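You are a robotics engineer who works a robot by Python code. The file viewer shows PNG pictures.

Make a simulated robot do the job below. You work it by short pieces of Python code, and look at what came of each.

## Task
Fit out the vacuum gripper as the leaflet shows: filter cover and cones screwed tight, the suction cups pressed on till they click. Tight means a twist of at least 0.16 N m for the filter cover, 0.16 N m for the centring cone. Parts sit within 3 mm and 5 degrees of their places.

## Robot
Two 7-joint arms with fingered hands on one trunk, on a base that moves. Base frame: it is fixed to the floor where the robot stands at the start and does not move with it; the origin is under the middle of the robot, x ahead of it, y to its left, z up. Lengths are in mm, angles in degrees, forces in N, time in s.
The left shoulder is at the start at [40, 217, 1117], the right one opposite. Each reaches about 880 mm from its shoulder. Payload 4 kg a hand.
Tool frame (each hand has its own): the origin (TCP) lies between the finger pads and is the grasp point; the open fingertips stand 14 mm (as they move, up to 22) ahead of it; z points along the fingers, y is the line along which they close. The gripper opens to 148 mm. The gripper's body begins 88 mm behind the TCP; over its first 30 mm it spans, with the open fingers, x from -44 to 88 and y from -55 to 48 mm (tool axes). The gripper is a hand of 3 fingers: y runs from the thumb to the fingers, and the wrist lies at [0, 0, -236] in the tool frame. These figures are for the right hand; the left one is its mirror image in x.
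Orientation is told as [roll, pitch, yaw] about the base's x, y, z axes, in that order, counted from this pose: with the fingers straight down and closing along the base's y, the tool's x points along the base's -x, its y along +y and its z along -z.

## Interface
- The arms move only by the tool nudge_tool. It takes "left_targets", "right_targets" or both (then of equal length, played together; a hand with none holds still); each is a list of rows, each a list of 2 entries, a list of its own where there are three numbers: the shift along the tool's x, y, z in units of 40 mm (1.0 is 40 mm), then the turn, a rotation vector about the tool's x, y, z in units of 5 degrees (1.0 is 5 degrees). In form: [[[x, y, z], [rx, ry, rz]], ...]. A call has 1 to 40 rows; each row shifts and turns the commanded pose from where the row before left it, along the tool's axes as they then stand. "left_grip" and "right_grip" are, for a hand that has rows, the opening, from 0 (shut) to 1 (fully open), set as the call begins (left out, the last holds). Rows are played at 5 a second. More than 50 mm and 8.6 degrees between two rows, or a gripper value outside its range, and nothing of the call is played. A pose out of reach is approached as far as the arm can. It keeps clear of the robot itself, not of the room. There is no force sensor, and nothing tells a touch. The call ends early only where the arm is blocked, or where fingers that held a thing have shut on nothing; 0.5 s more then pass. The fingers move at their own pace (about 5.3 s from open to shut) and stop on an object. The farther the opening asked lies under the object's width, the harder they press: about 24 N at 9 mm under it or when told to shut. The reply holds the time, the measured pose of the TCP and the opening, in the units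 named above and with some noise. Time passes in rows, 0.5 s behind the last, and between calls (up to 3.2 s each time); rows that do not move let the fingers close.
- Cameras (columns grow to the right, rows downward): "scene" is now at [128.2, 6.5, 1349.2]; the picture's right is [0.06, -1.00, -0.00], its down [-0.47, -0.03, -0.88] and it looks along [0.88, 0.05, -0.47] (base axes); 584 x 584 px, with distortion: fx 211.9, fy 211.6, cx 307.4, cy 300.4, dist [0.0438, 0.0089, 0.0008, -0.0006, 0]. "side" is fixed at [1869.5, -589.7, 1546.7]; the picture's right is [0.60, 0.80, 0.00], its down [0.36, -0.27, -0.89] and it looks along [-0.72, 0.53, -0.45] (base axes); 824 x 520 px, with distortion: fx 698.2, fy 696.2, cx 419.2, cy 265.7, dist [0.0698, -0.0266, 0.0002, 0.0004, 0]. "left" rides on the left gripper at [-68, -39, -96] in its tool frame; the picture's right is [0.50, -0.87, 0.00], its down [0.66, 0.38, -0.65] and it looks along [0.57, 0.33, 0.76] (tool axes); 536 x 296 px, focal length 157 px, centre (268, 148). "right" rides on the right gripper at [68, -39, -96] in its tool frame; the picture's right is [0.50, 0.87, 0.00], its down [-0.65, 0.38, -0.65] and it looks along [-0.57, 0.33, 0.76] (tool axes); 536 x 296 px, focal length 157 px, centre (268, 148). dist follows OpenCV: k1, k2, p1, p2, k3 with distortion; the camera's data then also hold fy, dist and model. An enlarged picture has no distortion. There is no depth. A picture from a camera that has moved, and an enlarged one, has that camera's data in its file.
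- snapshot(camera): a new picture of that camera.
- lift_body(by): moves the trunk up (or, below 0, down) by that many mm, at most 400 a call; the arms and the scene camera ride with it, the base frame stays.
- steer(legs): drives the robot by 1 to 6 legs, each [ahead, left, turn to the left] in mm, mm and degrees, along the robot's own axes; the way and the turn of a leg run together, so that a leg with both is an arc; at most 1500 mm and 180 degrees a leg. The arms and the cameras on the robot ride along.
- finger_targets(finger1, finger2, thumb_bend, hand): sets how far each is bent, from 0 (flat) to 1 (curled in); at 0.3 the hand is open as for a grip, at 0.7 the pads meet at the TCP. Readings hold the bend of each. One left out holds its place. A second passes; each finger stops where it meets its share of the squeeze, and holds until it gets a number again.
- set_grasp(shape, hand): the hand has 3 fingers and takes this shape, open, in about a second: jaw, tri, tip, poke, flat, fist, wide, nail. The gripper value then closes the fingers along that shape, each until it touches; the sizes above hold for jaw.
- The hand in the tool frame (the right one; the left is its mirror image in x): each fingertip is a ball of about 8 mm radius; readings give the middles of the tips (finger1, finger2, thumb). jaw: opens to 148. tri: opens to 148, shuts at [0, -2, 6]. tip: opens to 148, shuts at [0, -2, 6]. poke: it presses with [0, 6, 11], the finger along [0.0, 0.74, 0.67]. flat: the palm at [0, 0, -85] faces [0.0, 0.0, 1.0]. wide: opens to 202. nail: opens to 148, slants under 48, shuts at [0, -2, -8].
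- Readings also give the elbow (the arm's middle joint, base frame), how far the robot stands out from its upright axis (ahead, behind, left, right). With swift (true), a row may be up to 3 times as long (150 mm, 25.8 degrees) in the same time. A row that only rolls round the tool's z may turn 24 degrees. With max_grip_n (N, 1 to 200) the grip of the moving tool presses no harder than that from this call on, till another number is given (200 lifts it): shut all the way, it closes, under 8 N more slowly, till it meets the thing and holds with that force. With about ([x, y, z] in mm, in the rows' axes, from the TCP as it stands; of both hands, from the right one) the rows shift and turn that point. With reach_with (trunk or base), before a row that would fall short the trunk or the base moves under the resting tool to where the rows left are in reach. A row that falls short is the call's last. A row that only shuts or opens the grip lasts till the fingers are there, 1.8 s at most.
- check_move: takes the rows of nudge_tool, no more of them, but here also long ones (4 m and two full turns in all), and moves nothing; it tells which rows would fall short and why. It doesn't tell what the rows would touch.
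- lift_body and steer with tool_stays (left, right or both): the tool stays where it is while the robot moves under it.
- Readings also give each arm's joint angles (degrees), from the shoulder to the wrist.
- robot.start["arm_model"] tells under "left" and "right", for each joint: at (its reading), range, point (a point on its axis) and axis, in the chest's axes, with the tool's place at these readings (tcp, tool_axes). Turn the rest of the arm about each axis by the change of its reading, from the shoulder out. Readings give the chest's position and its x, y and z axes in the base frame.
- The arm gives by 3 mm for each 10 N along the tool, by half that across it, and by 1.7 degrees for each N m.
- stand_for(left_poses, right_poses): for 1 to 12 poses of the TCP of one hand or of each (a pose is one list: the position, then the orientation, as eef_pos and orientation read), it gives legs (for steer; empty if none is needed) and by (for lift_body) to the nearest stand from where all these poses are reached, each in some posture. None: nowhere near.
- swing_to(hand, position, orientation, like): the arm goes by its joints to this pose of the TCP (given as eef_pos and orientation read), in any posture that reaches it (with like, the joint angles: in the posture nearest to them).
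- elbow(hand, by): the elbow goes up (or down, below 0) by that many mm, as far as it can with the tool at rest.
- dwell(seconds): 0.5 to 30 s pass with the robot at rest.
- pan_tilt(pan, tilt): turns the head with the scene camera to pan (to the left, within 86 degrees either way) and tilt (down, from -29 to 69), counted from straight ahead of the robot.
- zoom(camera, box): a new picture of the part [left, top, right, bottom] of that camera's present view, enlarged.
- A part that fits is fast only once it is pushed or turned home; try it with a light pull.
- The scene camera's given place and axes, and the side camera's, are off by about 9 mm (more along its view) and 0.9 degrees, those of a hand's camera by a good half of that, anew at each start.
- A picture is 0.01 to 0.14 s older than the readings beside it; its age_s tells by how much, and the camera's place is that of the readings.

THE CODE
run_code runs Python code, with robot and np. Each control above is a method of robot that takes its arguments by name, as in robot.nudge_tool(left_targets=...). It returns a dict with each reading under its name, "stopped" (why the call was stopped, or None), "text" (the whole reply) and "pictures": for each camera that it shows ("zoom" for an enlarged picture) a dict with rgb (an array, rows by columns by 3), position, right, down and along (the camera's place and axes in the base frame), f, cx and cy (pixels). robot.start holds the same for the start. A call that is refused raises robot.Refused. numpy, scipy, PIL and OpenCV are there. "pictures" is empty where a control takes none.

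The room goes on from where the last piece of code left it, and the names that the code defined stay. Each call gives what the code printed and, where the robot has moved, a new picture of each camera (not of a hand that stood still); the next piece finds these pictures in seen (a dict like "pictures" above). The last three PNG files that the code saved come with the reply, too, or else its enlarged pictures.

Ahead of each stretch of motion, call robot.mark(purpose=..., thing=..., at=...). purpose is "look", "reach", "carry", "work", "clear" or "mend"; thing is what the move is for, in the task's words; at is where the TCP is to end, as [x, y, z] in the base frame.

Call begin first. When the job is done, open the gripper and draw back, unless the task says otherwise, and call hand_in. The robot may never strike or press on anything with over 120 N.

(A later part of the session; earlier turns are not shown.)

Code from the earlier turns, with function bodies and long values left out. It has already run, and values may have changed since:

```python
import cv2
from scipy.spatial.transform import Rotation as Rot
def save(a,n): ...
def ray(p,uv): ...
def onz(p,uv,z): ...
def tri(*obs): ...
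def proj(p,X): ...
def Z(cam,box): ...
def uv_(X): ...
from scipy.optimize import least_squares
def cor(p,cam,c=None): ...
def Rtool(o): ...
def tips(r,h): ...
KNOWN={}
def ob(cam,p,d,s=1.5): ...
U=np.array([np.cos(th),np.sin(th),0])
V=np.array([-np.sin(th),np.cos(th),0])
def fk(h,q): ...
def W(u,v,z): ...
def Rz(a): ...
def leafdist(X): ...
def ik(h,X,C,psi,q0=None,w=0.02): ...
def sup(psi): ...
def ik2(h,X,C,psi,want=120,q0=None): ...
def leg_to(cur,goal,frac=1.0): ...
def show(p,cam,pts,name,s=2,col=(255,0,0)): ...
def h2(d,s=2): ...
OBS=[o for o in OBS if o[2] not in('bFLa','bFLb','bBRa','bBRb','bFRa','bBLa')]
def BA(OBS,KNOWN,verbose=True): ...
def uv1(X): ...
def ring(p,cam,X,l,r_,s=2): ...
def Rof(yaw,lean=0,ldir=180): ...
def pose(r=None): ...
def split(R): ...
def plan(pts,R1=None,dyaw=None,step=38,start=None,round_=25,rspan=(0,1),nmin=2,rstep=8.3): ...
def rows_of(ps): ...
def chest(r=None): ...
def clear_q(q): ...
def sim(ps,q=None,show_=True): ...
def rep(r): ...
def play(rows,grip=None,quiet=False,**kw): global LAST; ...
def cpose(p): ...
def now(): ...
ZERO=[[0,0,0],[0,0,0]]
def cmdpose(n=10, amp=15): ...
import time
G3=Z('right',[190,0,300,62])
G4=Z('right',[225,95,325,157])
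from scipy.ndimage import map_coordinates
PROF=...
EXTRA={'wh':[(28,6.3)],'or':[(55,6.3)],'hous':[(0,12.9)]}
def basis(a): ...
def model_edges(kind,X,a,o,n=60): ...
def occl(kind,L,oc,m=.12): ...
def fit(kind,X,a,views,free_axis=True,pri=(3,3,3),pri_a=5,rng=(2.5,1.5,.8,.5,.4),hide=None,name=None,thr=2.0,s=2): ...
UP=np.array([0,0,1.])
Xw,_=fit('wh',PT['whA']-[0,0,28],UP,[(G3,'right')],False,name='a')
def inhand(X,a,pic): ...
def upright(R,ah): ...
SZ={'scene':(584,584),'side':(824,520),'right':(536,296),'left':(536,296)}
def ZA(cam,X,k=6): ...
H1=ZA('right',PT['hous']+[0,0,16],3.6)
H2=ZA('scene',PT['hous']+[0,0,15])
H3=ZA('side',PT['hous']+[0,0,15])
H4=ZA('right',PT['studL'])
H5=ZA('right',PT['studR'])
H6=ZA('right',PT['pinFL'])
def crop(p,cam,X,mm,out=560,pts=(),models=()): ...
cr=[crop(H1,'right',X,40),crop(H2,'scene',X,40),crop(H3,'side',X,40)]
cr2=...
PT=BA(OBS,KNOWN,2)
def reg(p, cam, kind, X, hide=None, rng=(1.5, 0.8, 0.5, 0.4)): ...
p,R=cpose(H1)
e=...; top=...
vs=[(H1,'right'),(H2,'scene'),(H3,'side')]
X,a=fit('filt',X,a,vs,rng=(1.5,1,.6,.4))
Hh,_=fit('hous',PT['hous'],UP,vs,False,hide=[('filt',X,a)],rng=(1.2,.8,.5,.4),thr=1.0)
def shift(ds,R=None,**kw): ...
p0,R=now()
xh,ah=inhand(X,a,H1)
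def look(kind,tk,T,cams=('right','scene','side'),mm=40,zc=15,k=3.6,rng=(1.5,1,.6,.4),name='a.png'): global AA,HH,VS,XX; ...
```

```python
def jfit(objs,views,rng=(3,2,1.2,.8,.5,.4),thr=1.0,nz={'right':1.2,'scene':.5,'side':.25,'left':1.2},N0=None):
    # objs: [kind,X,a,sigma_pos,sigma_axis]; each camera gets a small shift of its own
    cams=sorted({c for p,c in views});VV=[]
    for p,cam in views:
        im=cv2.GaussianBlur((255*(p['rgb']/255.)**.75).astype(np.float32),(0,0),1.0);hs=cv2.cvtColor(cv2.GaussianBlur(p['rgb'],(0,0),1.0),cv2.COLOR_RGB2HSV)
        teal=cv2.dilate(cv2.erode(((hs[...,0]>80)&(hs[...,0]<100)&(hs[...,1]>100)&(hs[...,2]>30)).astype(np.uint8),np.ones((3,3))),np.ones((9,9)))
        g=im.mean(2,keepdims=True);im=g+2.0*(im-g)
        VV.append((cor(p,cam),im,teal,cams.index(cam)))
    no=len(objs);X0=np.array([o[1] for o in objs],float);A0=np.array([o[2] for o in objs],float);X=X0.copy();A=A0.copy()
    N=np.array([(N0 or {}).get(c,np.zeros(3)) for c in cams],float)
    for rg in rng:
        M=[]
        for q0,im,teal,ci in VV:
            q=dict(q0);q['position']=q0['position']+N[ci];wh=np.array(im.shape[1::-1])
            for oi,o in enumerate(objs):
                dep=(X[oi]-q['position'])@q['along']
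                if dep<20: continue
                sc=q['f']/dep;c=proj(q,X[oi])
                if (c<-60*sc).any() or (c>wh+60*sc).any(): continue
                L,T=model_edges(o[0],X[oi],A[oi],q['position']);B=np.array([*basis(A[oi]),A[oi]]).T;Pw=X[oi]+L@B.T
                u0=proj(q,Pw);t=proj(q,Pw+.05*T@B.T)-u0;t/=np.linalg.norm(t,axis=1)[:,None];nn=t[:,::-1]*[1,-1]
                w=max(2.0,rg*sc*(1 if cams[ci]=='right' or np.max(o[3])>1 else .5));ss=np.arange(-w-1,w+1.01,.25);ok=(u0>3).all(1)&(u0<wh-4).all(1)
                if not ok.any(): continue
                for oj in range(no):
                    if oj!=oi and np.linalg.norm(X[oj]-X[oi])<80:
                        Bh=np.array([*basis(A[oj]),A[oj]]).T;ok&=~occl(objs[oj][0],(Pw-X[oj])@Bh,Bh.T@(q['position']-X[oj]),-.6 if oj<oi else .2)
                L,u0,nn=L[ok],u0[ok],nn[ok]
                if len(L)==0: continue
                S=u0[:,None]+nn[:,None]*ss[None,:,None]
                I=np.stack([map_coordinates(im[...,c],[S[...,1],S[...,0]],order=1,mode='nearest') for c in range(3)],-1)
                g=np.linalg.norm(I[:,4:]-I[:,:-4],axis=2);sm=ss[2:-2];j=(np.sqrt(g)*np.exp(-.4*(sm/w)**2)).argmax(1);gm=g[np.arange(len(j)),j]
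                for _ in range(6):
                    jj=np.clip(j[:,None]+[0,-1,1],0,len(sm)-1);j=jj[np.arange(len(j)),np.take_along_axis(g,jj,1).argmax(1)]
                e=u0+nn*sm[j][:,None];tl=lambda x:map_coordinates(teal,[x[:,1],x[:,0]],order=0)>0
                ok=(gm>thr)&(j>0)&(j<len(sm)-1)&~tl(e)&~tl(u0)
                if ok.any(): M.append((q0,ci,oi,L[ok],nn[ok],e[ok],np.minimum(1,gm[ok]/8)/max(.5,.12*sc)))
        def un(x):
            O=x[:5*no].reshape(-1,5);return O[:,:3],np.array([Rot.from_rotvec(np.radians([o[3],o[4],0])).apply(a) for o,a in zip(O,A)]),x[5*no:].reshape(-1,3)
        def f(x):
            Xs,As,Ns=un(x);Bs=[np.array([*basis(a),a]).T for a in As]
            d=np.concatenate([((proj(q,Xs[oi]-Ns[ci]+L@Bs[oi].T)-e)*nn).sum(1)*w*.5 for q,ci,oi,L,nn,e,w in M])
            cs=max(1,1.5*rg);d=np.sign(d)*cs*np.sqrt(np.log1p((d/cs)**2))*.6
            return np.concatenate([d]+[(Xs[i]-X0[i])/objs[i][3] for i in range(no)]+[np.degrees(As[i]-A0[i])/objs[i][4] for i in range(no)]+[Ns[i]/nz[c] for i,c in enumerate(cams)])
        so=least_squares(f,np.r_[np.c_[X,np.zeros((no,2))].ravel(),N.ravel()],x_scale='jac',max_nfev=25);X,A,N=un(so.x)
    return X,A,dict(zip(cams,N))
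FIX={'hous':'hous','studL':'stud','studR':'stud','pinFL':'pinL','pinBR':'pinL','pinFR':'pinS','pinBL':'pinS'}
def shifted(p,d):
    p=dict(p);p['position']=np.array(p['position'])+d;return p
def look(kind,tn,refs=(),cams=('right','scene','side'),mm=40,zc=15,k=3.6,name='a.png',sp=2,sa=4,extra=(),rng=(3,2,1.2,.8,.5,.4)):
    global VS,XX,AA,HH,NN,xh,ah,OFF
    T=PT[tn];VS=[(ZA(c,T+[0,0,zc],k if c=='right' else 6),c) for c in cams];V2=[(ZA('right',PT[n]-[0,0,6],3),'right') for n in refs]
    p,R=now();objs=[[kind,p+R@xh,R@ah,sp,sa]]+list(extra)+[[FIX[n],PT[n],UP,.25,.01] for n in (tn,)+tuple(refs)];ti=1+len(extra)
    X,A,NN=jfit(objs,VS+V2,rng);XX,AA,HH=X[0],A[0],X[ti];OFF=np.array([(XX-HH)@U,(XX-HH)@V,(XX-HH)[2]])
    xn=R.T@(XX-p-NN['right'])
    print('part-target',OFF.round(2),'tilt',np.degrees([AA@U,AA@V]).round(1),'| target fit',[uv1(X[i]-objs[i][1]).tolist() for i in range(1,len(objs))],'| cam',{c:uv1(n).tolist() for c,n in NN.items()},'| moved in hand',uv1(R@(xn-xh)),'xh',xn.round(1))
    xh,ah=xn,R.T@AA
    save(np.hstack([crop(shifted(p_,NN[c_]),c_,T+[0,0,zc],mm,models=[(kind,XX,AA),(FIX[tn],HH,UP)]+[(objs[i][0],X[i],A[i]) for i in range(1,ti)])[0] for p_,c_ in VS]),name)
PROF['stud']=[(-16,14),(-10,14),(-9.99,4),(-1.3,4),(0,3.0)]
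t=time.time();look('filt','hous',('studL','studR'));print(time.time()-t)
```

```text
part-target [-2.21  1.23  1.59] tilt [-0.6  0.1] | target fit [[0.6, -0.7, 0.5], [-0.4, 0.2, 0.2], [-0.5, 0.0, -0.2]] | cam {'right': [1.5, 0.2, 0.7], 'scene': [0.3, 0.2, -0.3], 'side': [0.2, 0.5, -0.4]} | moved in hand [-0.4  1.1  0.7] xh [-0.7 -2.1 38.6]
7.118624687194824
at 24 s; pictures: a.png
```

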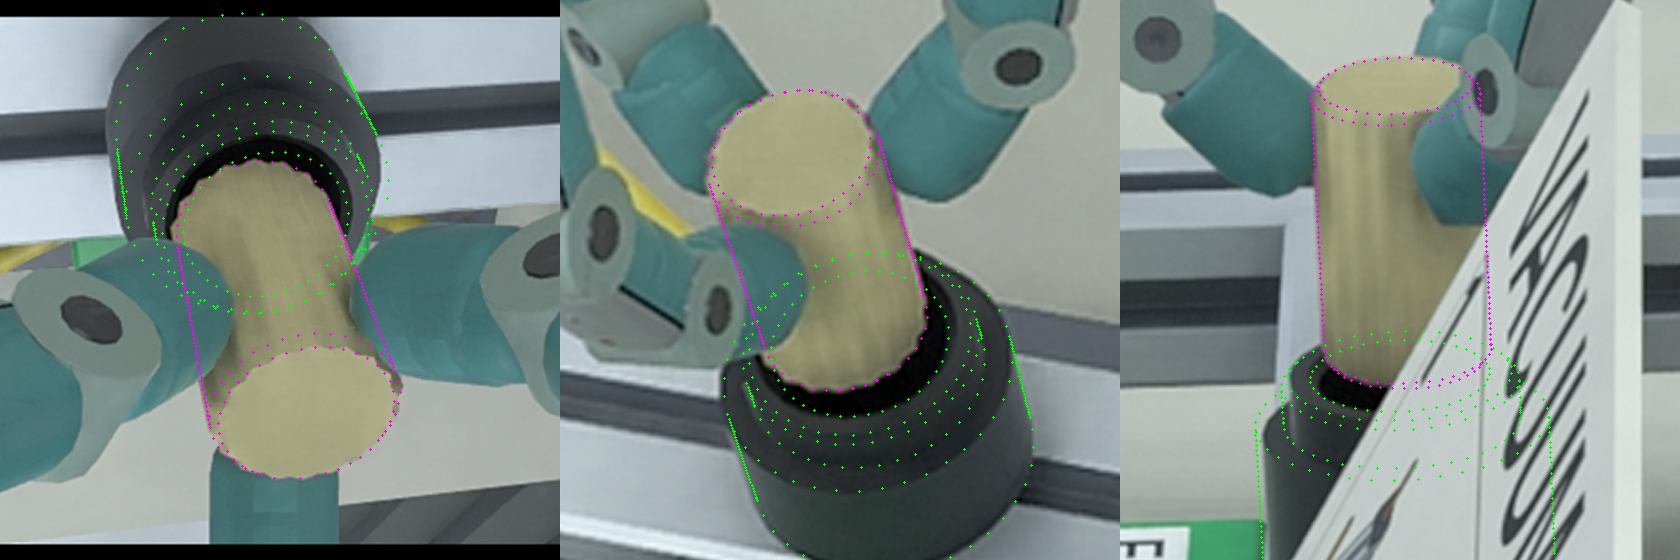

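```python
def prep(p):
    im=cv2.GaussianBlur((255*(p['rgb']/255.)**.75).astype(np.float32),(0,0),1.2);g=im.mean(2,keepdims=True);im=g+2.0*(im-g)
    hs=cv2.cvtColor(cv2.GaussianBlur(p['rgb'],(0,0),1.0),cv2.COLOR_RGB2HSV)
    teal=cv2.dilate(cv2.erode(((hs[...,0]>80)&(hs[...,0]<100)&(hs[...,1]>100)&(hs[...,2]>30)).astype(np.uint8),np.ones((3,3))),np.ones((7,7)))
    gy,gx=np.gradient(im,axis=(0,1));return gx*(1-teal[...,None]),gy*(1-teal[...,None])
def coarse(p,cam,kind,X,a,hide=(),lim=3.5):
    q=cor(p,cam);gx,gy=prep(p);L,T=model_edges(kind,X,a,q['position']);B=np.array([*basis(a),a]).T;Pw=X+L@B.T
    ok=np.ones(len(L),bool)
    for hk,hX,ha in hide:
        Bh=np.array([*basis(ha),ha]).T;ok&=~occl(hk,(Pw-hX)@Bh,Bh.T@(q['position']-hX),-1.2)
    u0=proj(q,Pw);t=proj(q,Pw+.05*T@B.T)-u0;t/=np.linalg.norm(t,axis=1)[:,None];nn=(t[:,::-1]*[1,-1])[ok];u0=u0[ok]
    if len(u0)<5: return proj(q,X)
    sc=q['f']/((X-q['position'])@q['along']);g=np.arange(-lim,lim+.01,.17)*sc;D=np.stack(np.meshgrid(g,g),-1).reshape(-1,2)
    S=(u0[None]+D[:,None]).round().astype(int);h,w=gx.shape[:2];ins=(S[...,0]>=0)&(S[...,0]<w)&(S[...,1]>=0)&(S[...,1]<h)
    x=np.clip(S[...,0],0,w-1);y=np.clip(S[...,1],0,h-1)
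    m=np.linalg.norm(gx[y,x]*nn[None,:,:1]+gy[y,x]*nn[None,:,1:],axis=2)*ins
    s=np.sqrt(np.minimum(m,15)).mean(1)*np.exp(-.05*(np.linalg.norm(D,axis=1)/sc/lim)**2)
    return proj(q,X)+D[s.argmax()]
def look(kind,tn,refs=(),cams=('right','scene','side'),mm=40,zc=15,k=3.6,name='a.png',sp=2,sa=4,extra=(),rng=(1,.7,.5,.4),lim=3.5):
    global VS,XX,AA,HH,NN,xh,ah,OFF,XE
    T=PT[tn];VS=[(ZA(c,T+[0,0,zc],k if c=='right' else 6),c) for c in cams];V2=[(ZA('right',PT[n]-[0,0,6],3),'right') for n in refs]
    p,R=now();Xp=p+R@xh;ap=R@ah;N0={};obs=[]
    for p_,c in VS:
        q=cor(p_,c);ref=(extra[0][0],extra[0][1]) if extra else (FIX[tn],T)
        o,d=ray(q,coarse(p_,c,ref[0],ref[1],UP,[(kind,Xp,ap)],3.5 if c=='right' else 1.3));N0[c]=ref[1]-(o+d*((ref[1]-o)@d))
    Xp=Xp+N0.get('right',0);A_=np.eye(3)*.02;b_=Xp*.02
    for p_,c in VS:
        ps_=shifted(p_,N0[c]);o,d=ray(cor(ps_,c),coarse(ps_,c,kind,Xp,ap,lim=lim));Mx=np.eye(3)-np.outer(d,d);A_=A_+Mx;b_=b_+Mx@o
    objs=[[kind,np.linalg.solve(A_,b_),ap,sp,sa]]+list(extra)+[[FIX[n],PT[n],UP,.15,.01] for n in (tn,)+tuple(refs)];ti=1+len(extra)
    X,A,NN=jfit(objs,VS+V2,rng,N0=N0);XX,AA,HH=X[0],A[0],X[ti];OFF=np.array([(XX-HH)@U,(XX-HH)@V,(XX-HH)[2]]);XE=X
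    xn=R.T@(XX-p-NN.get('right',0))
    print('part-target',OFF.round(2),'tilt',np.degrees([AA@U,AA@V]).round(1),'| target fit',[uv1(X[i]-objs[i][1]).tolist() for i in range(1,len(objs))],'| cam',{c:uv1(n).tolist() for c,n in NN.items()},'| moved in hand',uv1(R@(xn-xh)),'xh',xn.round(1))
    xh,ah=xn,R.T@AA
    save(np.hstack([crop(shifted(p_,NN[c_]),c_,T+[0,0,zc],mm,models=[(kind,XX,AA),(FIX[tn],HH,UP)]+[(objs[i][0],X[i],A[i]) for i in range(1,ti)])[0] for p_,c_ in VS]),name)
t=time.time();look('filt','hous');print(time.time()-t)
```

```text
part-target [-1.26 -0.02  3.09] tilt [-0.5  0.5] | target fit [[-0.0, -0.1, -0.0]] | cam {'right': [2.3, -1.7, 0.0], 'scene': [0.1, 0.4, -0.1], 'side': [-0.0, 0.2, 0.1]} | moved in hand [-0.5  1.2  1.7] xh [ 0.1 -2.8 36.8]
4.1935813426971436
at 24 s; pictures: a.png
```

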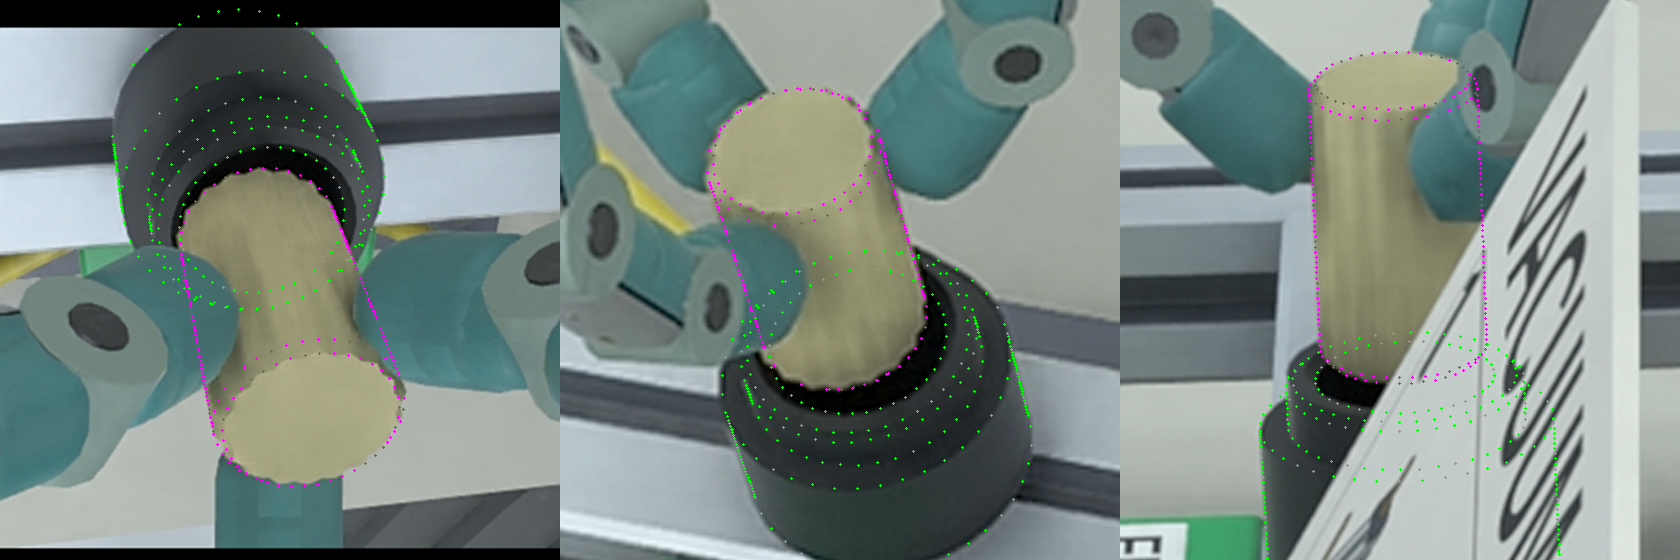

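```python
r=shift([(1.0,0,-.3),(.35,0,-1.2),(0,0,-2),(0,0,-3),(0,0,-4),(0,0,-5),(0,0,-4),(0,0,-2)])
look('filt','hous',zc=8)
```

```text
t 25.6 stop None p [672.2 116.9 961.9] uv [509.  454.4 961.9] ori [10.3, 1.4, -151.7] w 21.1 
  q [83.7, 37.9, -103.1, 91.7, -118.0, 96.8, 20.7] elbow [ 729.  539. 1280.] clear 180 chest [664.5, -410.1, 1319.4] 
  tips [[17.2, 9.3, 5.5], [-16.5, 9.4, 5.0], [-0.5, -14.4, 5.0]]
   ["right joints allow a turn about the tool's z of: [180.0, -190.0]"]
part-target [ -0.02  -0.39 -18.64] tilt [-1.7  0.6] | target fit [[-0.1, -0.1, 0.0]] | cam {'right': [1.9, -2.0, 0.1], 'scene': [0.2, 0.3, -0.1], 'side': [0.1, 0.3, -0.1]} | moved in hand [ 0.7  0.3 -0.2] xh [ 0.7 -2.4 37.1]
at 26 s; pictures: scene, right, side, a.png
```

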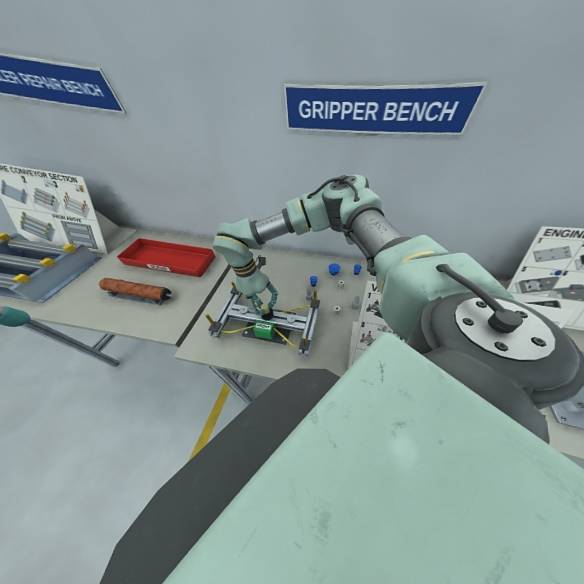

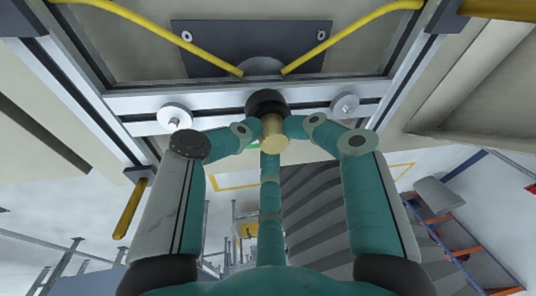

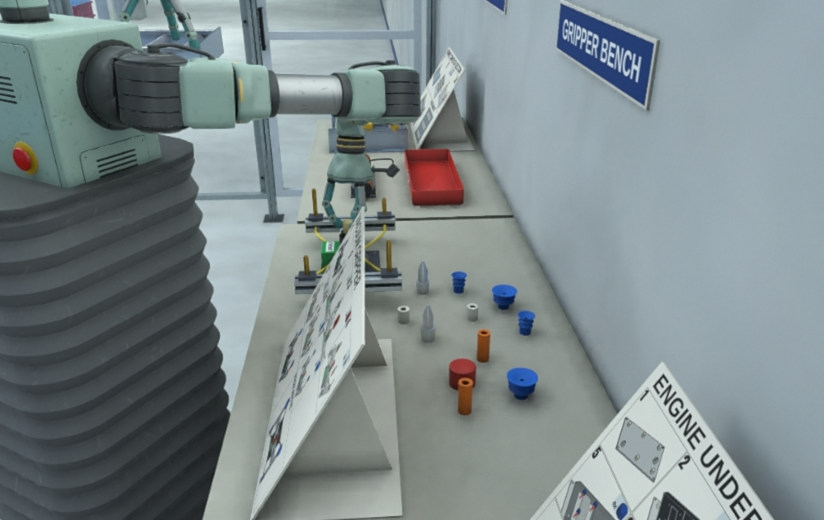

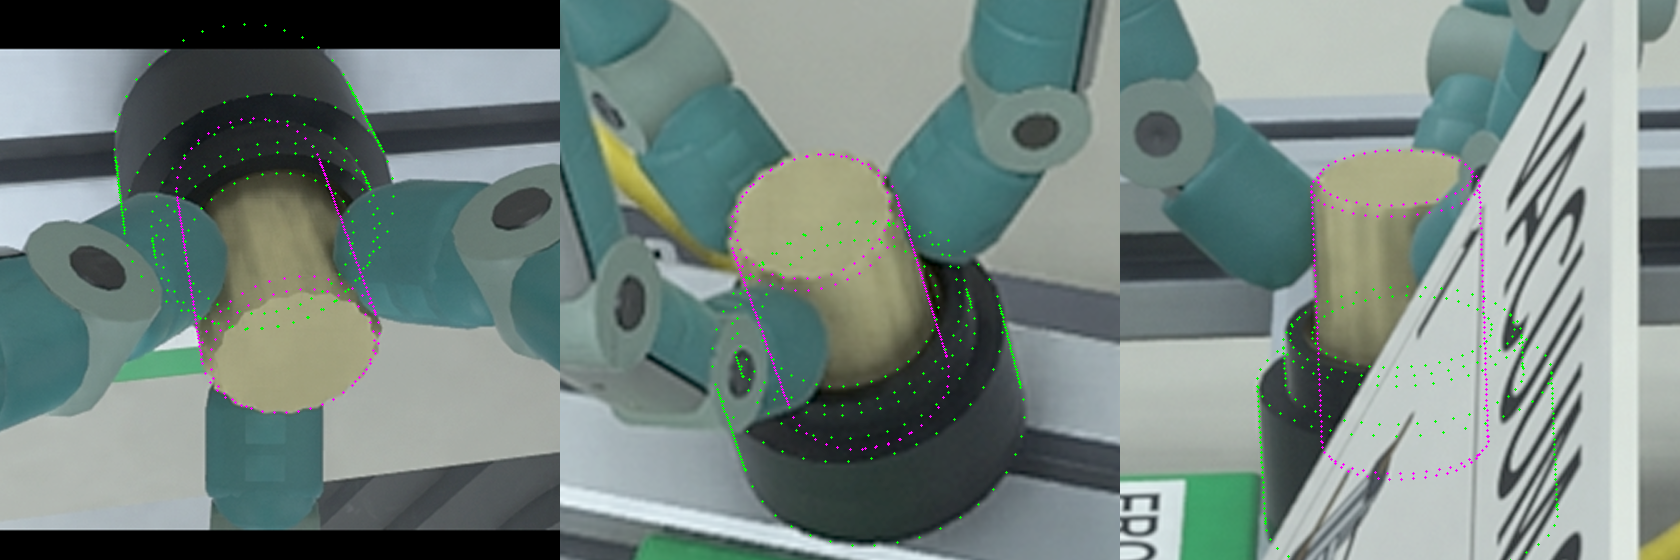

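```python
def yaw_for(camdir): return camdir+118.1
Rg=Rof(yaw_for(138));G=PT['red']+[0,0,-11+5.5]
p,R=now()
way=[p-R[:,2]*45,W(590,500,1035),W(760,660,1020),G+W(-25,15,105),G+[0,0,45]]
ps=plan(way,Rg,start=(p,R),rspan=(.08,.85),round_=22);q=sim(ps)
q=sim(plan([G],Rg,start=ps[-1],step=20),q)
q2=sim(plan([G+[0,0,75],W(780,660,1030),W(590,500,1035),PT['hous']+[0,0,65]],Rof(398),start=(G,Rg),dyaw=140,rspan=(.1,.95)),q)
for ld in (90,):
  for lean in (5,10):
    Rl=Rof(yaw_for(138),lean,ld);sim(plan([G],Rl,start=ps[-1],step=20),q)
print(uv1(PT['red']))
```

```text
sim n 18 end [  98.  104. -127.   98. -117.   73.  -75.] elbow [1122.  468. 1293.] clear end 129 min 129 err 0.0
sim n 5 end [ 100.   99. -139.   94. -111.   60.  -70.] elbow [1100.  487. 1291.] clear end 115 min 115 err 0.0
sim n 22 end [  93.   43. -110.  105. -117.   86. -157.] elbow [ 760.  552. 1326.] clear end 212 min 118 err 0.0
sim n 5 end [ 100.   96. -141.   89. -102.   62.  -78.] elbow [1086.  499. 1293.] clear end 128 min 126 err 0.0
sim n 5 end [ 100.   93. -143.   83.  -93.   64.  -86.] elbow [1068.  511. 1297.] clear end 140 min 129 err 0.0
[945.4 638.3 883.4]
at 26 s; pictures: none, as the robot has not moved
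```

```python
def release(thing,width,up=35,wait=2,R=None):
    p,R=now();robot.mark(purpose='clear',thing=thing,at=(p+[0,0,up]).round().tolist())
    return play([ZERO]*wait+rows_of(plan([p+[0,0,up]],start=(p,R),step=25)),grip=width/148,quiet=True)
def go(ps,hold=0,**kw):
    rows=rows_of(ps)+[ZERO]*hold;c=robot.check_move(right_targets=rows)
    if 'every row' not in c['text']: print(c['text']);raise RuntimeError('reach')
    r=play(rows,**kw);print('  off goal',uv1(now()[0]-ps[-1][0]),uv1(pose()[0]-ps[-1][0]));return r
r=release('filter',66,32)
p,R=now();robot.mark(purpose='reach',thing='filter cover',at=G.round().tolist())
ps=plan([W(560,480,1030),W(760,660,1025),G+W(-25,15,105),G+[0,0,45]],Rg,start=(p,R),rspan=(0,.85),round_=22);sim(ps)
r=go(ps,1)
def lookpick(kind,n,cams=('right','side'),mm=45,name='a.png',k=3.2):
    global NN,VS
    h=PROF[kind][-1][0];B=PT[n]-[0,0,h];VS=[(ZA(c,B+[0,0,h/2],k if c=='right' else 6),c) for c in cams];N0={}
    for p_,c in VS:
        o,d=ray(cor(p_,c),coarse(p_,c,kind,B,UP,lim=4.5 if c=='right' else 2));N0[c]=B-(o+d*((B-o)@d))
    X,A,NN=jfit([[kind,B,UP,np.array([1,1,.3]),.01]],VS,(1,.7,.5,.4),N0=N0)
    print('part at',uv1(X[0]),'vs map',uv1(X[0]-B),'cam',{c:uv1(v).tolist() for c,v in NN.items()})
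    save(np.hstack([crop(shifted(p_,NN[c_]),c_,B+[0,0,h/2],mm,models=[(kind,X[0],UP)])[0] for p_,c_ in VS]),name)
    return X[0]-NN['right']
Bp=lookpick('red','red')
def check(kind,tn,dz,cams=('scene','side'),name='b.png',mm=40):
    B=PT[tn]+[0,0,dz];h=PROF[kind][-1][0];vs=[(ZA(c,B+[0,0,h/2]),c) for c in cams]
    X0,e=tri(*[(cor(p_,c),coarse(p_,c,kind,B,UP,lim=5)) for p_,c in vs])
    X,A,N=jfit([[kind,X0,UP,2,3]],vs,(1,.7,.5,.4));print('seat',kind,tn,uv1(X[0]-PT[tn]),'z',X[0][2].round(1),'tilt',np.degrees([A[0]@U,A[0]@V]).round(1),e)
    save(np.hstack([crop(shifted(p_,N[c_]),c_,B+[0,0,h/2],mm,models=[(kind,X[0],A[0])])[0] for p_,c_ in vs]),name);return X[0]
Xf=check('filt','hous',-22)
```

```text
sim n 17 end [  99.  104. -127.   98. -117.   73.  -75.] elbow [1122.  468. 1292.] clear end 128 min 128 err 0.0
t 32.5 stop None p [1142.9   45.   922.4] uv [946.6 642.  922.4] ori [0.0, 0.4, -104.3] w 66.8 
  q [97.9, 104.7, -126.4, 98.7, -117.4, 72.5, -74.7] elbow [1126.  465. 1292.] clear 128 chest [668.8, -411.7, 1318.9] 
  tips [[36.4, 19.9, 5.3], [-35.7, 20.3, 6.1], [0.3, -41.6, 6.1]]
   ["right joints allow a turn about the tool's z of: [280.0, -100.0]"]
  off goal [ 0.9  1.9 -1.8] [ 1.3  3.7 -0.5]
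part at [945.8 638.3 849.4] vs map [ 0.4 -0.   0. ] cam {'right': [-0.4, -1.0, 0.7], 'side': [-0.0, 0.0, -0.0]}
seat filt hous [ -0.2  -1.3 -26. ] z 916.1 tilt [0.2 0.8] [0.6, 0.6]
at 33 s; pictures: scene, right, side, a.png, b.png
```

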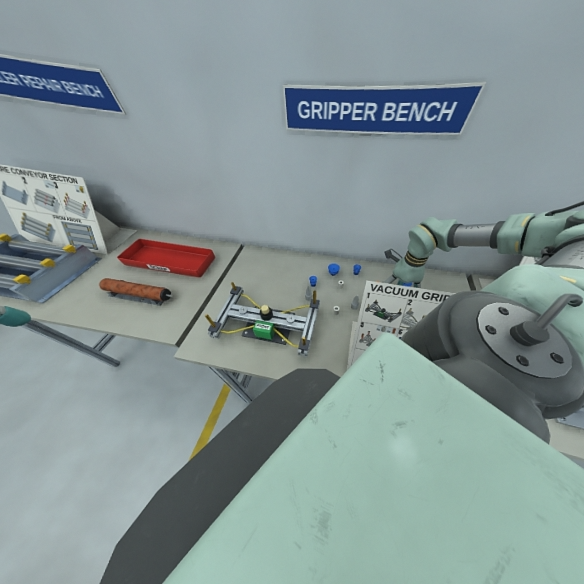

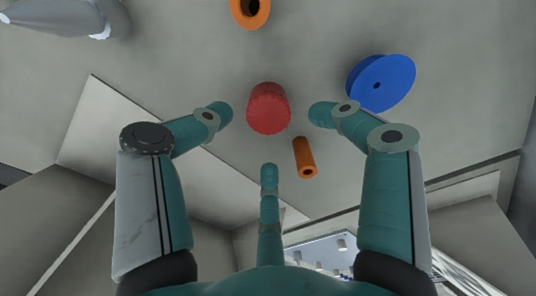

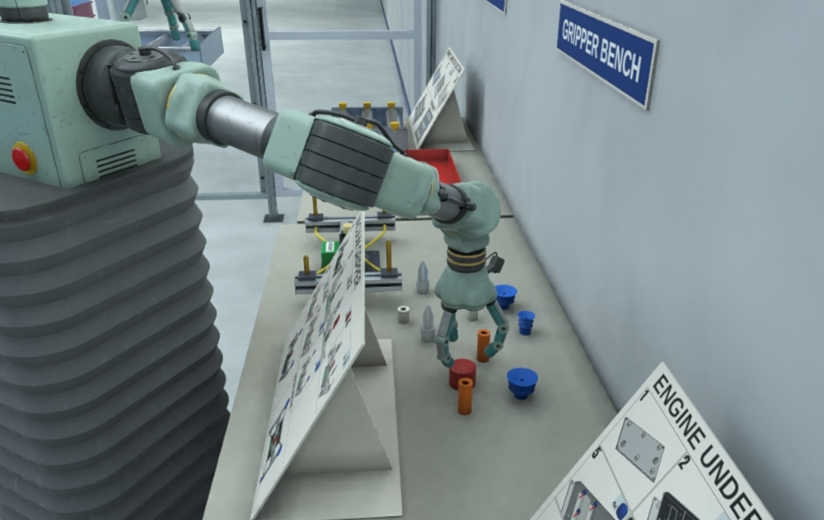

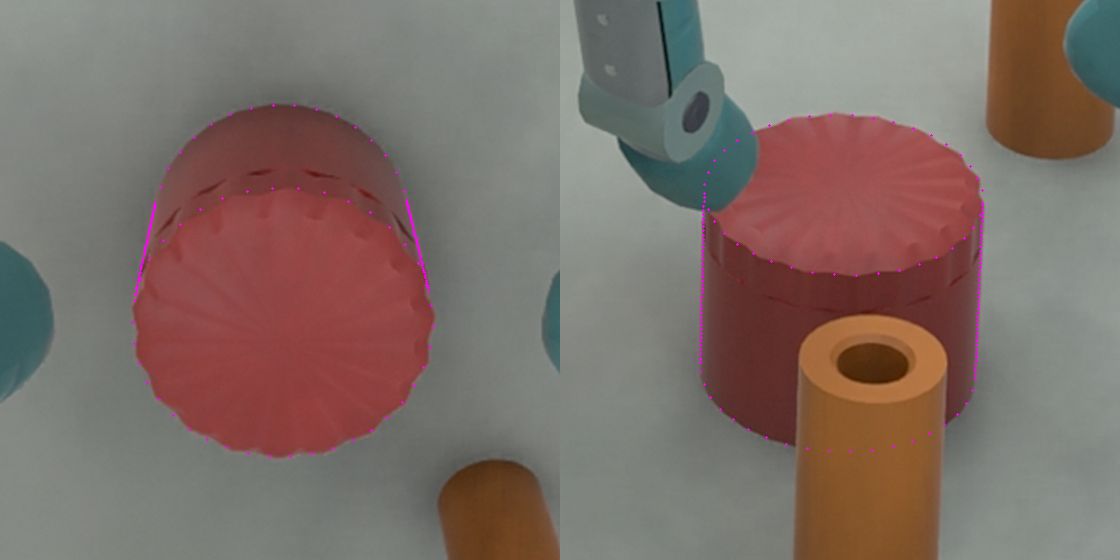

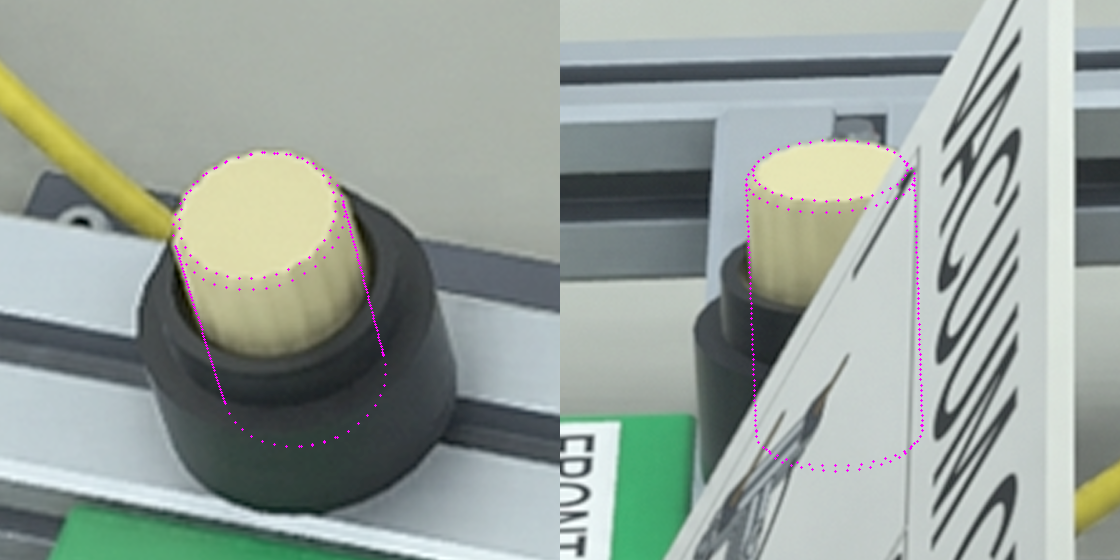

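```python
def grab(Bp,hball,Rg,force,nz=5,close=True):
    G=Bp+[0,0,hball+5.5];p,R=now();d=G-p
    r=go(plan([p+d*[.8,.8,.35],G],Rg,start=(p,R),step=20,round_=6),1)
    if r['stopped'] or np.linalg.norm(now()[0]-G)>4.5: raise RuntimeError('off')
    if close: return play([ZERO]*nz,grip=0,max_grip_n=force)
def held(kind,Bp,cams=('right','side'),mm=45,name='a.png',k=3.6):
    global xh,ah
    h=PROF[kind][-1][0];vs=[(ZA(c,Bp+[0,0,h/2],k if c=='right' else 6),c) for c in cams]
    X0,e=tri(*[(cor(p_,c),coarse(p_,c,kind,Bp,UP,lim=5)) for p_,c in vs]);N0={}
    for p_,c in vs:
        o,d=ray(cor(p_,c),coarse(p_,c,kind,X0,UP,lim=3));N0[c]=X0-(o+d*((X0-o)@d))
    X,A,N=jfit([[kind,X0,UP,2,4]],vs,(1.5,1,.7,.5,.4),N0=N0);p,R=now();xh,ah=R.T@(X[0]-p-N['right']),R.T@A[0]
    print('held at',uv1(X[0]),'xh',xh.round(1),'axis in hand',np.degrees(ah[:2]).round(1),'cam',{c:uv1(v).tolist() for c,v in N.items()})
    save(np.hstack([crop(shifted(p_,N[c_]),c_,X[0]+[0,0,h/2],mm,models=[(kind,X[0],A[0])])[0] for p_,c_ in vs]),name)
r=grab(Bp,23,Rg,200,6)
held('red',Bp)
```

```text
t 33.9 stop None p [1140.1   43.8  880.2] uv [944.9 639.5 880.2] ori [0.0, 0.0, -103.8] w 66.8 
  q [87.1, 98.0, -128.9, 94.5, -108.6, 56.3, -68.7] elbow [1097.  492. 1306.] clear 121 chest [668.3, -412.1, 1321.5] 
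  tips [[36.4, 19.9, 5.3], [-35.7, 20.3, 6.1], [0.3, -41.6, 6.1]]
   ["right joints allow a turn about the tool's z of: [240.0, -100.0]"]
  off goal [ 0.2 -0.   2. ] [-1.3  0.2  3. ]
t 36.4 stop None p [1139.8   44.3  880.4] uv [944.4 639.7 880.4] ori [0.0, -0.1, -103.7] w 40.8 
  q [87.1, 97.9, -128.9, 94.5, -108.6, 56.4, -68.8] elbow [1097.  492. 1306.] clear 121 chest [668.3, -412.0, 1321.5] 
  tips [[23.6, 13.8, 5.3], [-22.7, 13.0, 5.0], [-0.4, -25.8, 4.9]]
   ["right joints allow a turn about the tool's z of: [240.0, -100.0]"]
held at [946.4 638.3 851.7] xh [ 0.2  1.6 29.2] axis in hand [0.  0.7] cam {'right': [-1.0, -1.8, 1.5], 'side': [0.1, 0.1, -0.1]}
at 36 s; pictures: scene, right, side, a.png
```

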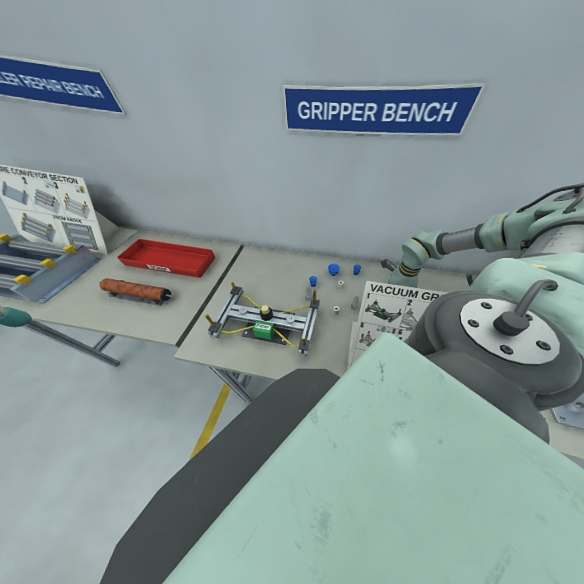

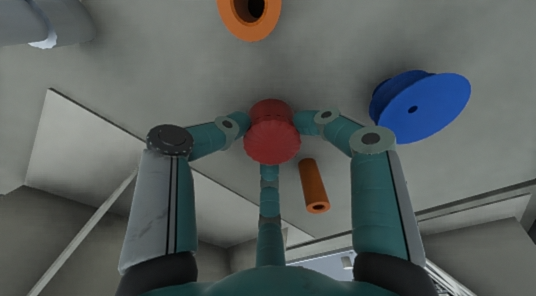

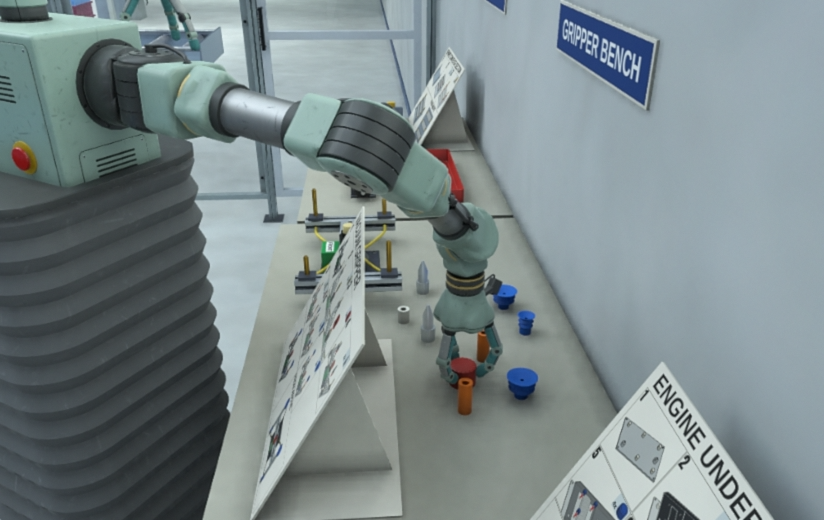

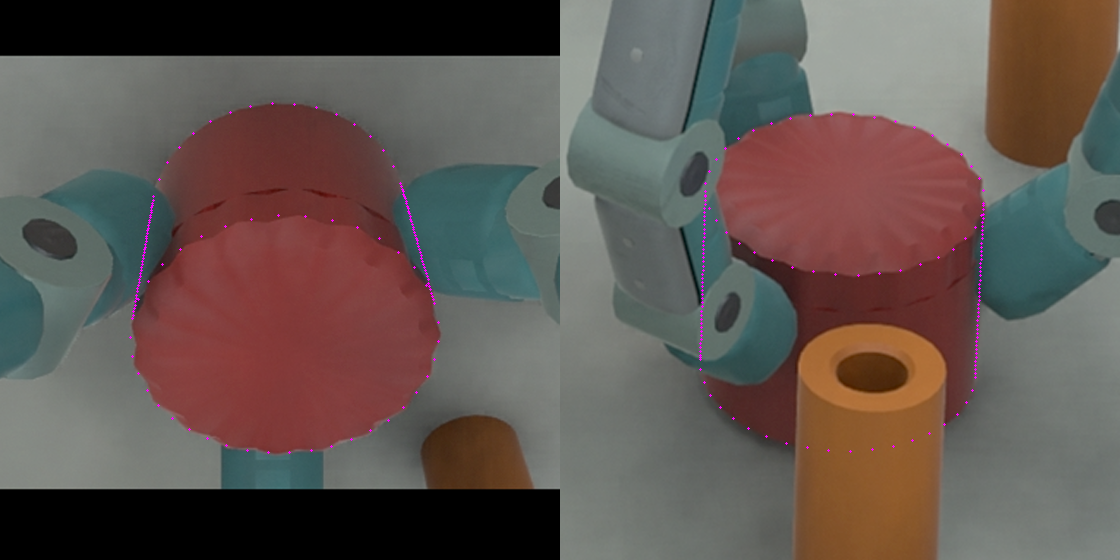

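```python
p,R=now();Rp=Rof(402);goal=PT['hous']+[0,0,25]-Rp@xh
ps=plan([p+[0,0,85],W(780,670,1030),W(590,500,1035),goal+[0,0,25],goal],Rp,start=(p,R),dyaw=145,rspan=(.1,.95),round_=18);sim(ps)
robot.mark(purpose='carry',thing='filter cover',at=(goal-[0,0,28]).round().tolist())
r=go(ps,2)
look('red','hous',zc=20,mm=50,k=3.0)
```

```text
sim n 22 end [  88.   43. -104.  104. -122.   90. -162.] elbow [ 765.  552. 1303.] clear end 193 min 127 err 0.0
t 42.2 stop None p [672.8 110.9 998.1] uv [512.7 449.6 998.1] ori [0.1, 0.4, 42.0] w 41.2 
  q [86.8, 44.6, -101.5, 106.2, -123.7, 92.1, -162.2] elbow [ 768.  554. 1301.] clear 191 chest [665.4, -410.2, 1321.5] 
  tips [[23.6, 13.8, 5.3], [-21.6, 12.7, 5.2], [-0.4, -25.8, 4.9]]
   ["right joints allow a turn about the tool's z of: [360.0, -10.0]"]
  off goal [-1.4 -1.4  1.3] [-1.1 -2.7  1.9]
part-target [-0.44 -3.57 26.97] tilt [-0.4  0.5] | target fit [[-0.1, -0.1, 0.0]] | cam {'right': [1.0, -2.0, 0.5], 'scene': [0.2, 0.4, 0.1], 'side': [0.1, 0.2, -0.2]} | moved in hand [-0.  -0.3  0.1] xh [ 0.4  1.5 29.1]
at 42 s; pictures: scene, right, side, a.png
```

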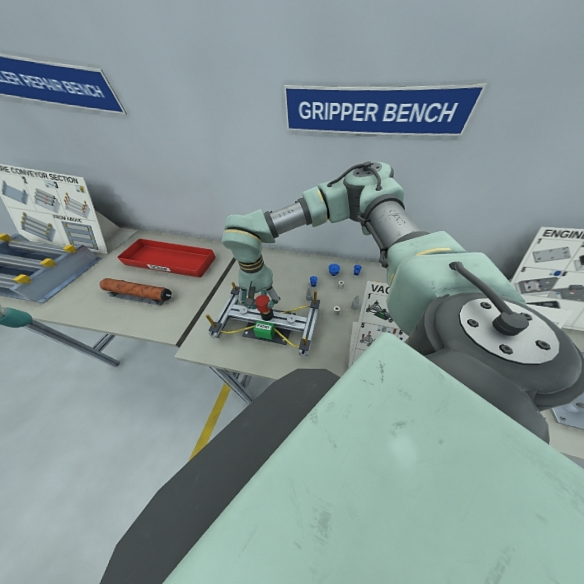

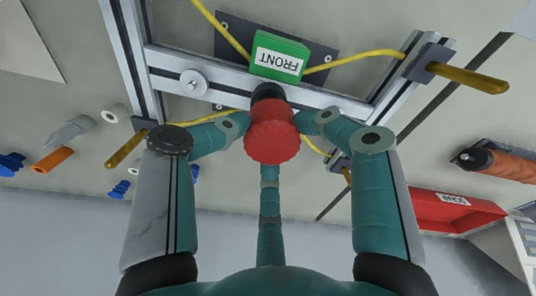

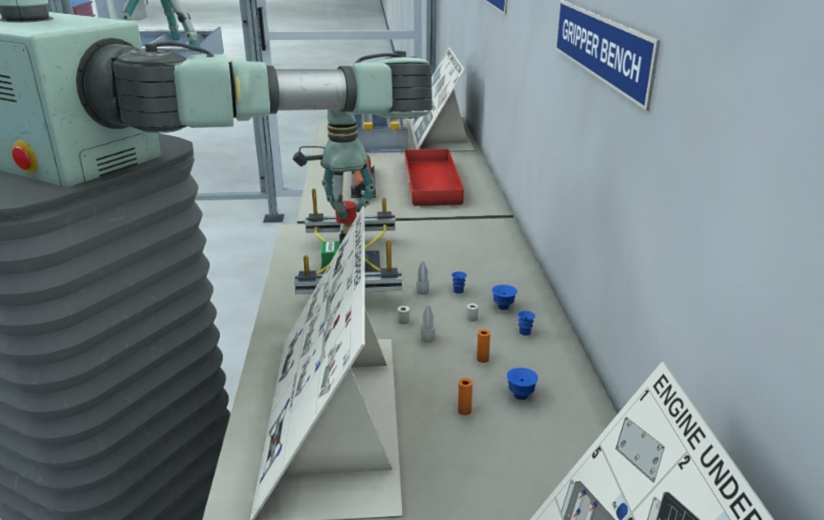

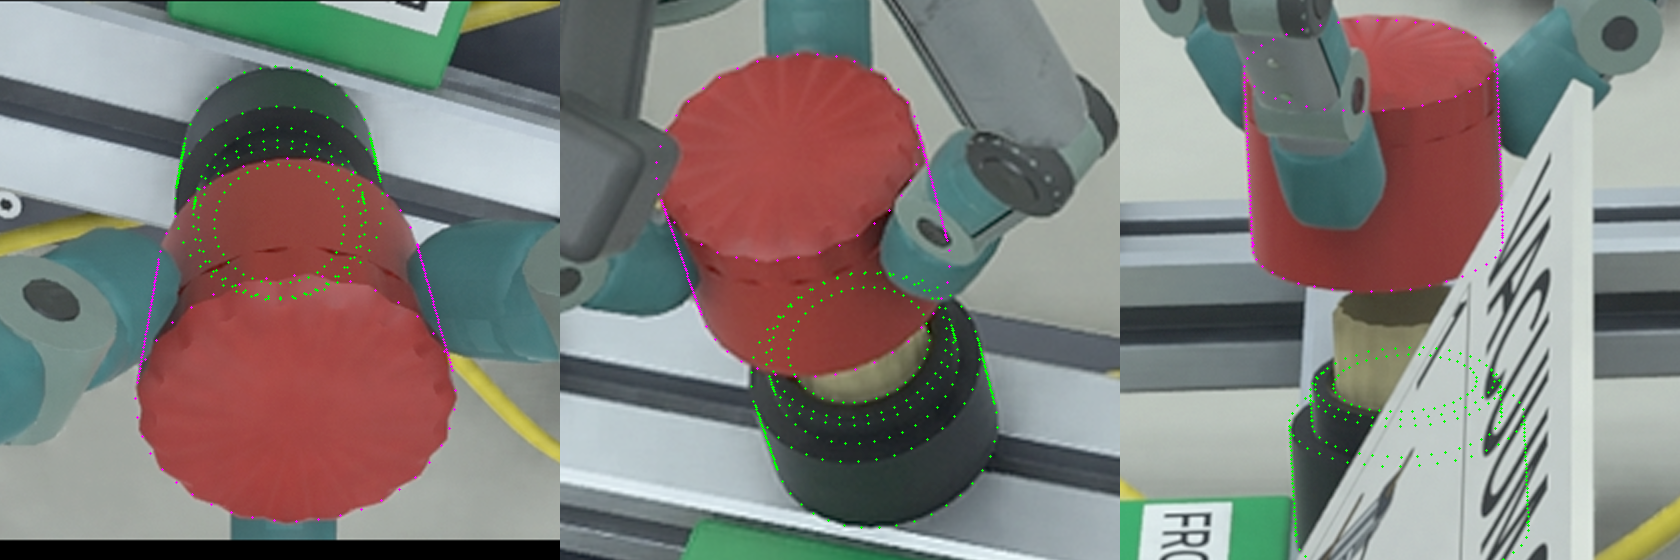

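```python
def down(off,dz,lat=(.6,.4),step=6,hold=1,**kw):
    n=max(len(lat)+1,int(np.ceil(abs(dz)/step))+1);k=np.arange(n);v=np.minimum(1,np.minimum((k+1)/2.5,(n-k)/2.5));v=v/v.sum()
    l=np.r_[lat,np.zeros(n-len(lat))]
    return shift([(-off[0]*a,-off[1]*a,-dz*b) for a,b in zip(l,v)]+[(0,0,0)]*hold,**kw)
r=down(OFF,24.5)
look('red','hous',zc=8,mm=45,k=3.0)
```

```text
t 43.8 stop None p [677.9 112.8 972.4] uv [516.  453.9 972.4] ori [0.0, 0.4, 42.0] w 41.2 
  q [83.9, 44.6, -102.2, 104.8, -125.0, 89.3, -161.8] elbow [ 767.  553. 1286.] clear 179 chest [665.4, -410.1, 1321.5] 
  tips [[23.6, 13.8, 5.3], [-21.6, 12.7, 5.2], [-0.4, -25.8, 4.9]]
   ["right joints allow a turn about the tool's z of: [360.0, -10.0]"]
part-target [ 2.12 -0.78  2.41] tilt [-0.2  0.7] | target fit [[-0.0, -0.1, -0.1]] | cam {'right': [1.3, -2.5, 1.6], 'scene': [0.3, 0.4, 0.2], 'side': [-0.1, 0.3, 0.1]} | moved in hand [-0.1 -0.1  0.1] xh [ 0.6  1.6 28.9]
at 44 s; pictures: scene, right, side, a.png
```

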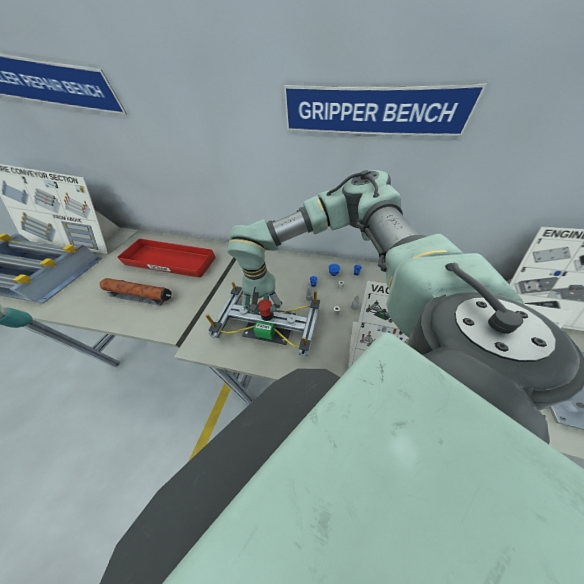

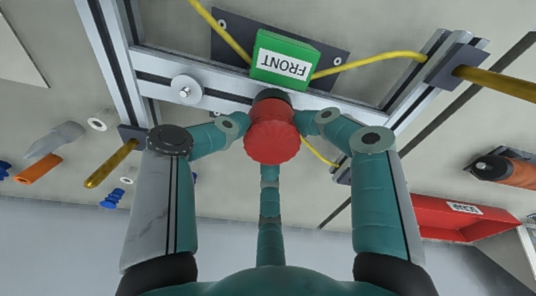

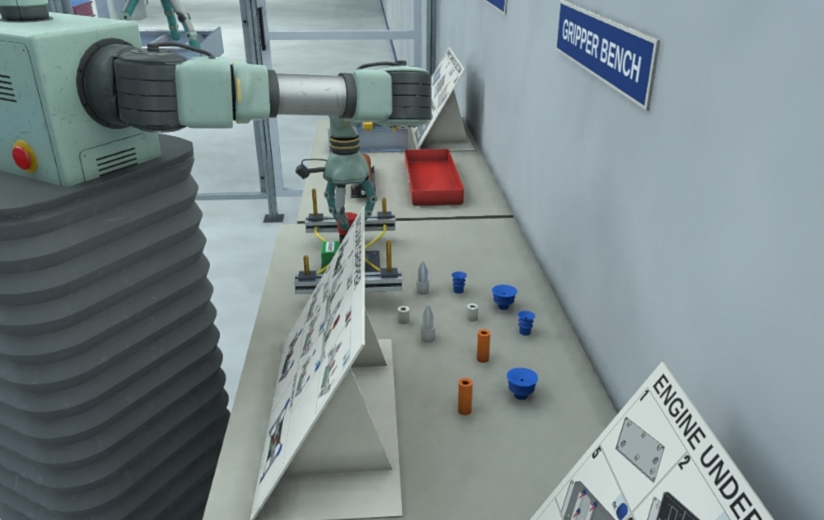

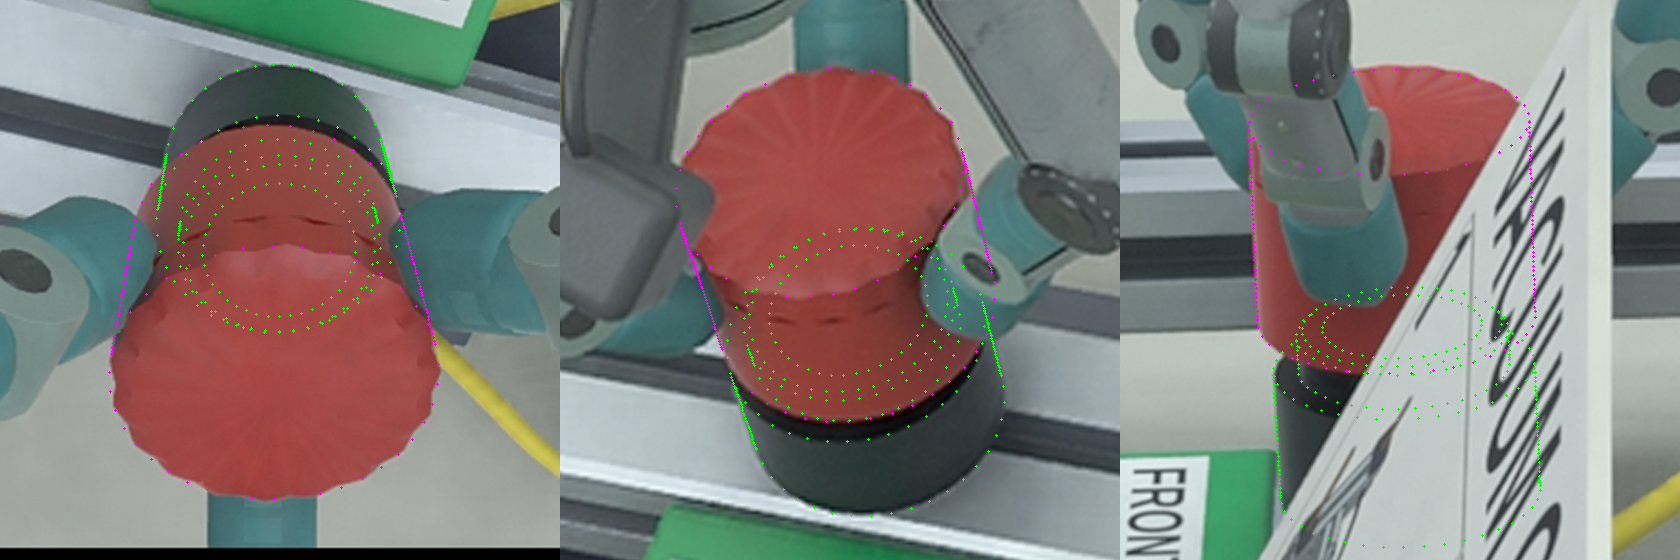

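```python
r=shift([(-1.4,.55,-.3),(-.5,.2,-1),(0,0,-1.5),(0,0,-2),(0,0,-2),(0,0,-1)])
look('red','hous',zc=8,mm=45,k=3.0)
```

```text
t 45.2 stop None p [676.8 114.  968.4] uv [514.4 454.3 968.4] ori [0.3, 0.2, 42.0] w 40.9 
  q [83.4, 44.1, -102.2, 104.0, -125.2, 88.7, -161.8] elbow [ 767.  551. 1283.] clear 177 chest [666.3, -411.4, 1321.5] 
  tips [[23.6, 13.8, 5.3], [-23.7, 13.5, 5.6], [-0.4, -25.8, 4.9]]
   ["right joints allow a turn about the tool's z of: [360.0, -10.0]"]
part-target [-0.26  0.03 -1.5 ] tilt [0.2 0.5] | target fit [[-0.0, -0.1, -0.1]] | cam {'right': [1.2, -3.1, 1.4], 'scene': [0.2, 0.3, 0.2], 'side': [-0.0, 0.3, 0.0]} | moved in hand [0.  0.1 0.6] xh [ 0.5  1.6 28.3]
at 45 s; pictures: scene, right, side, a.png
```

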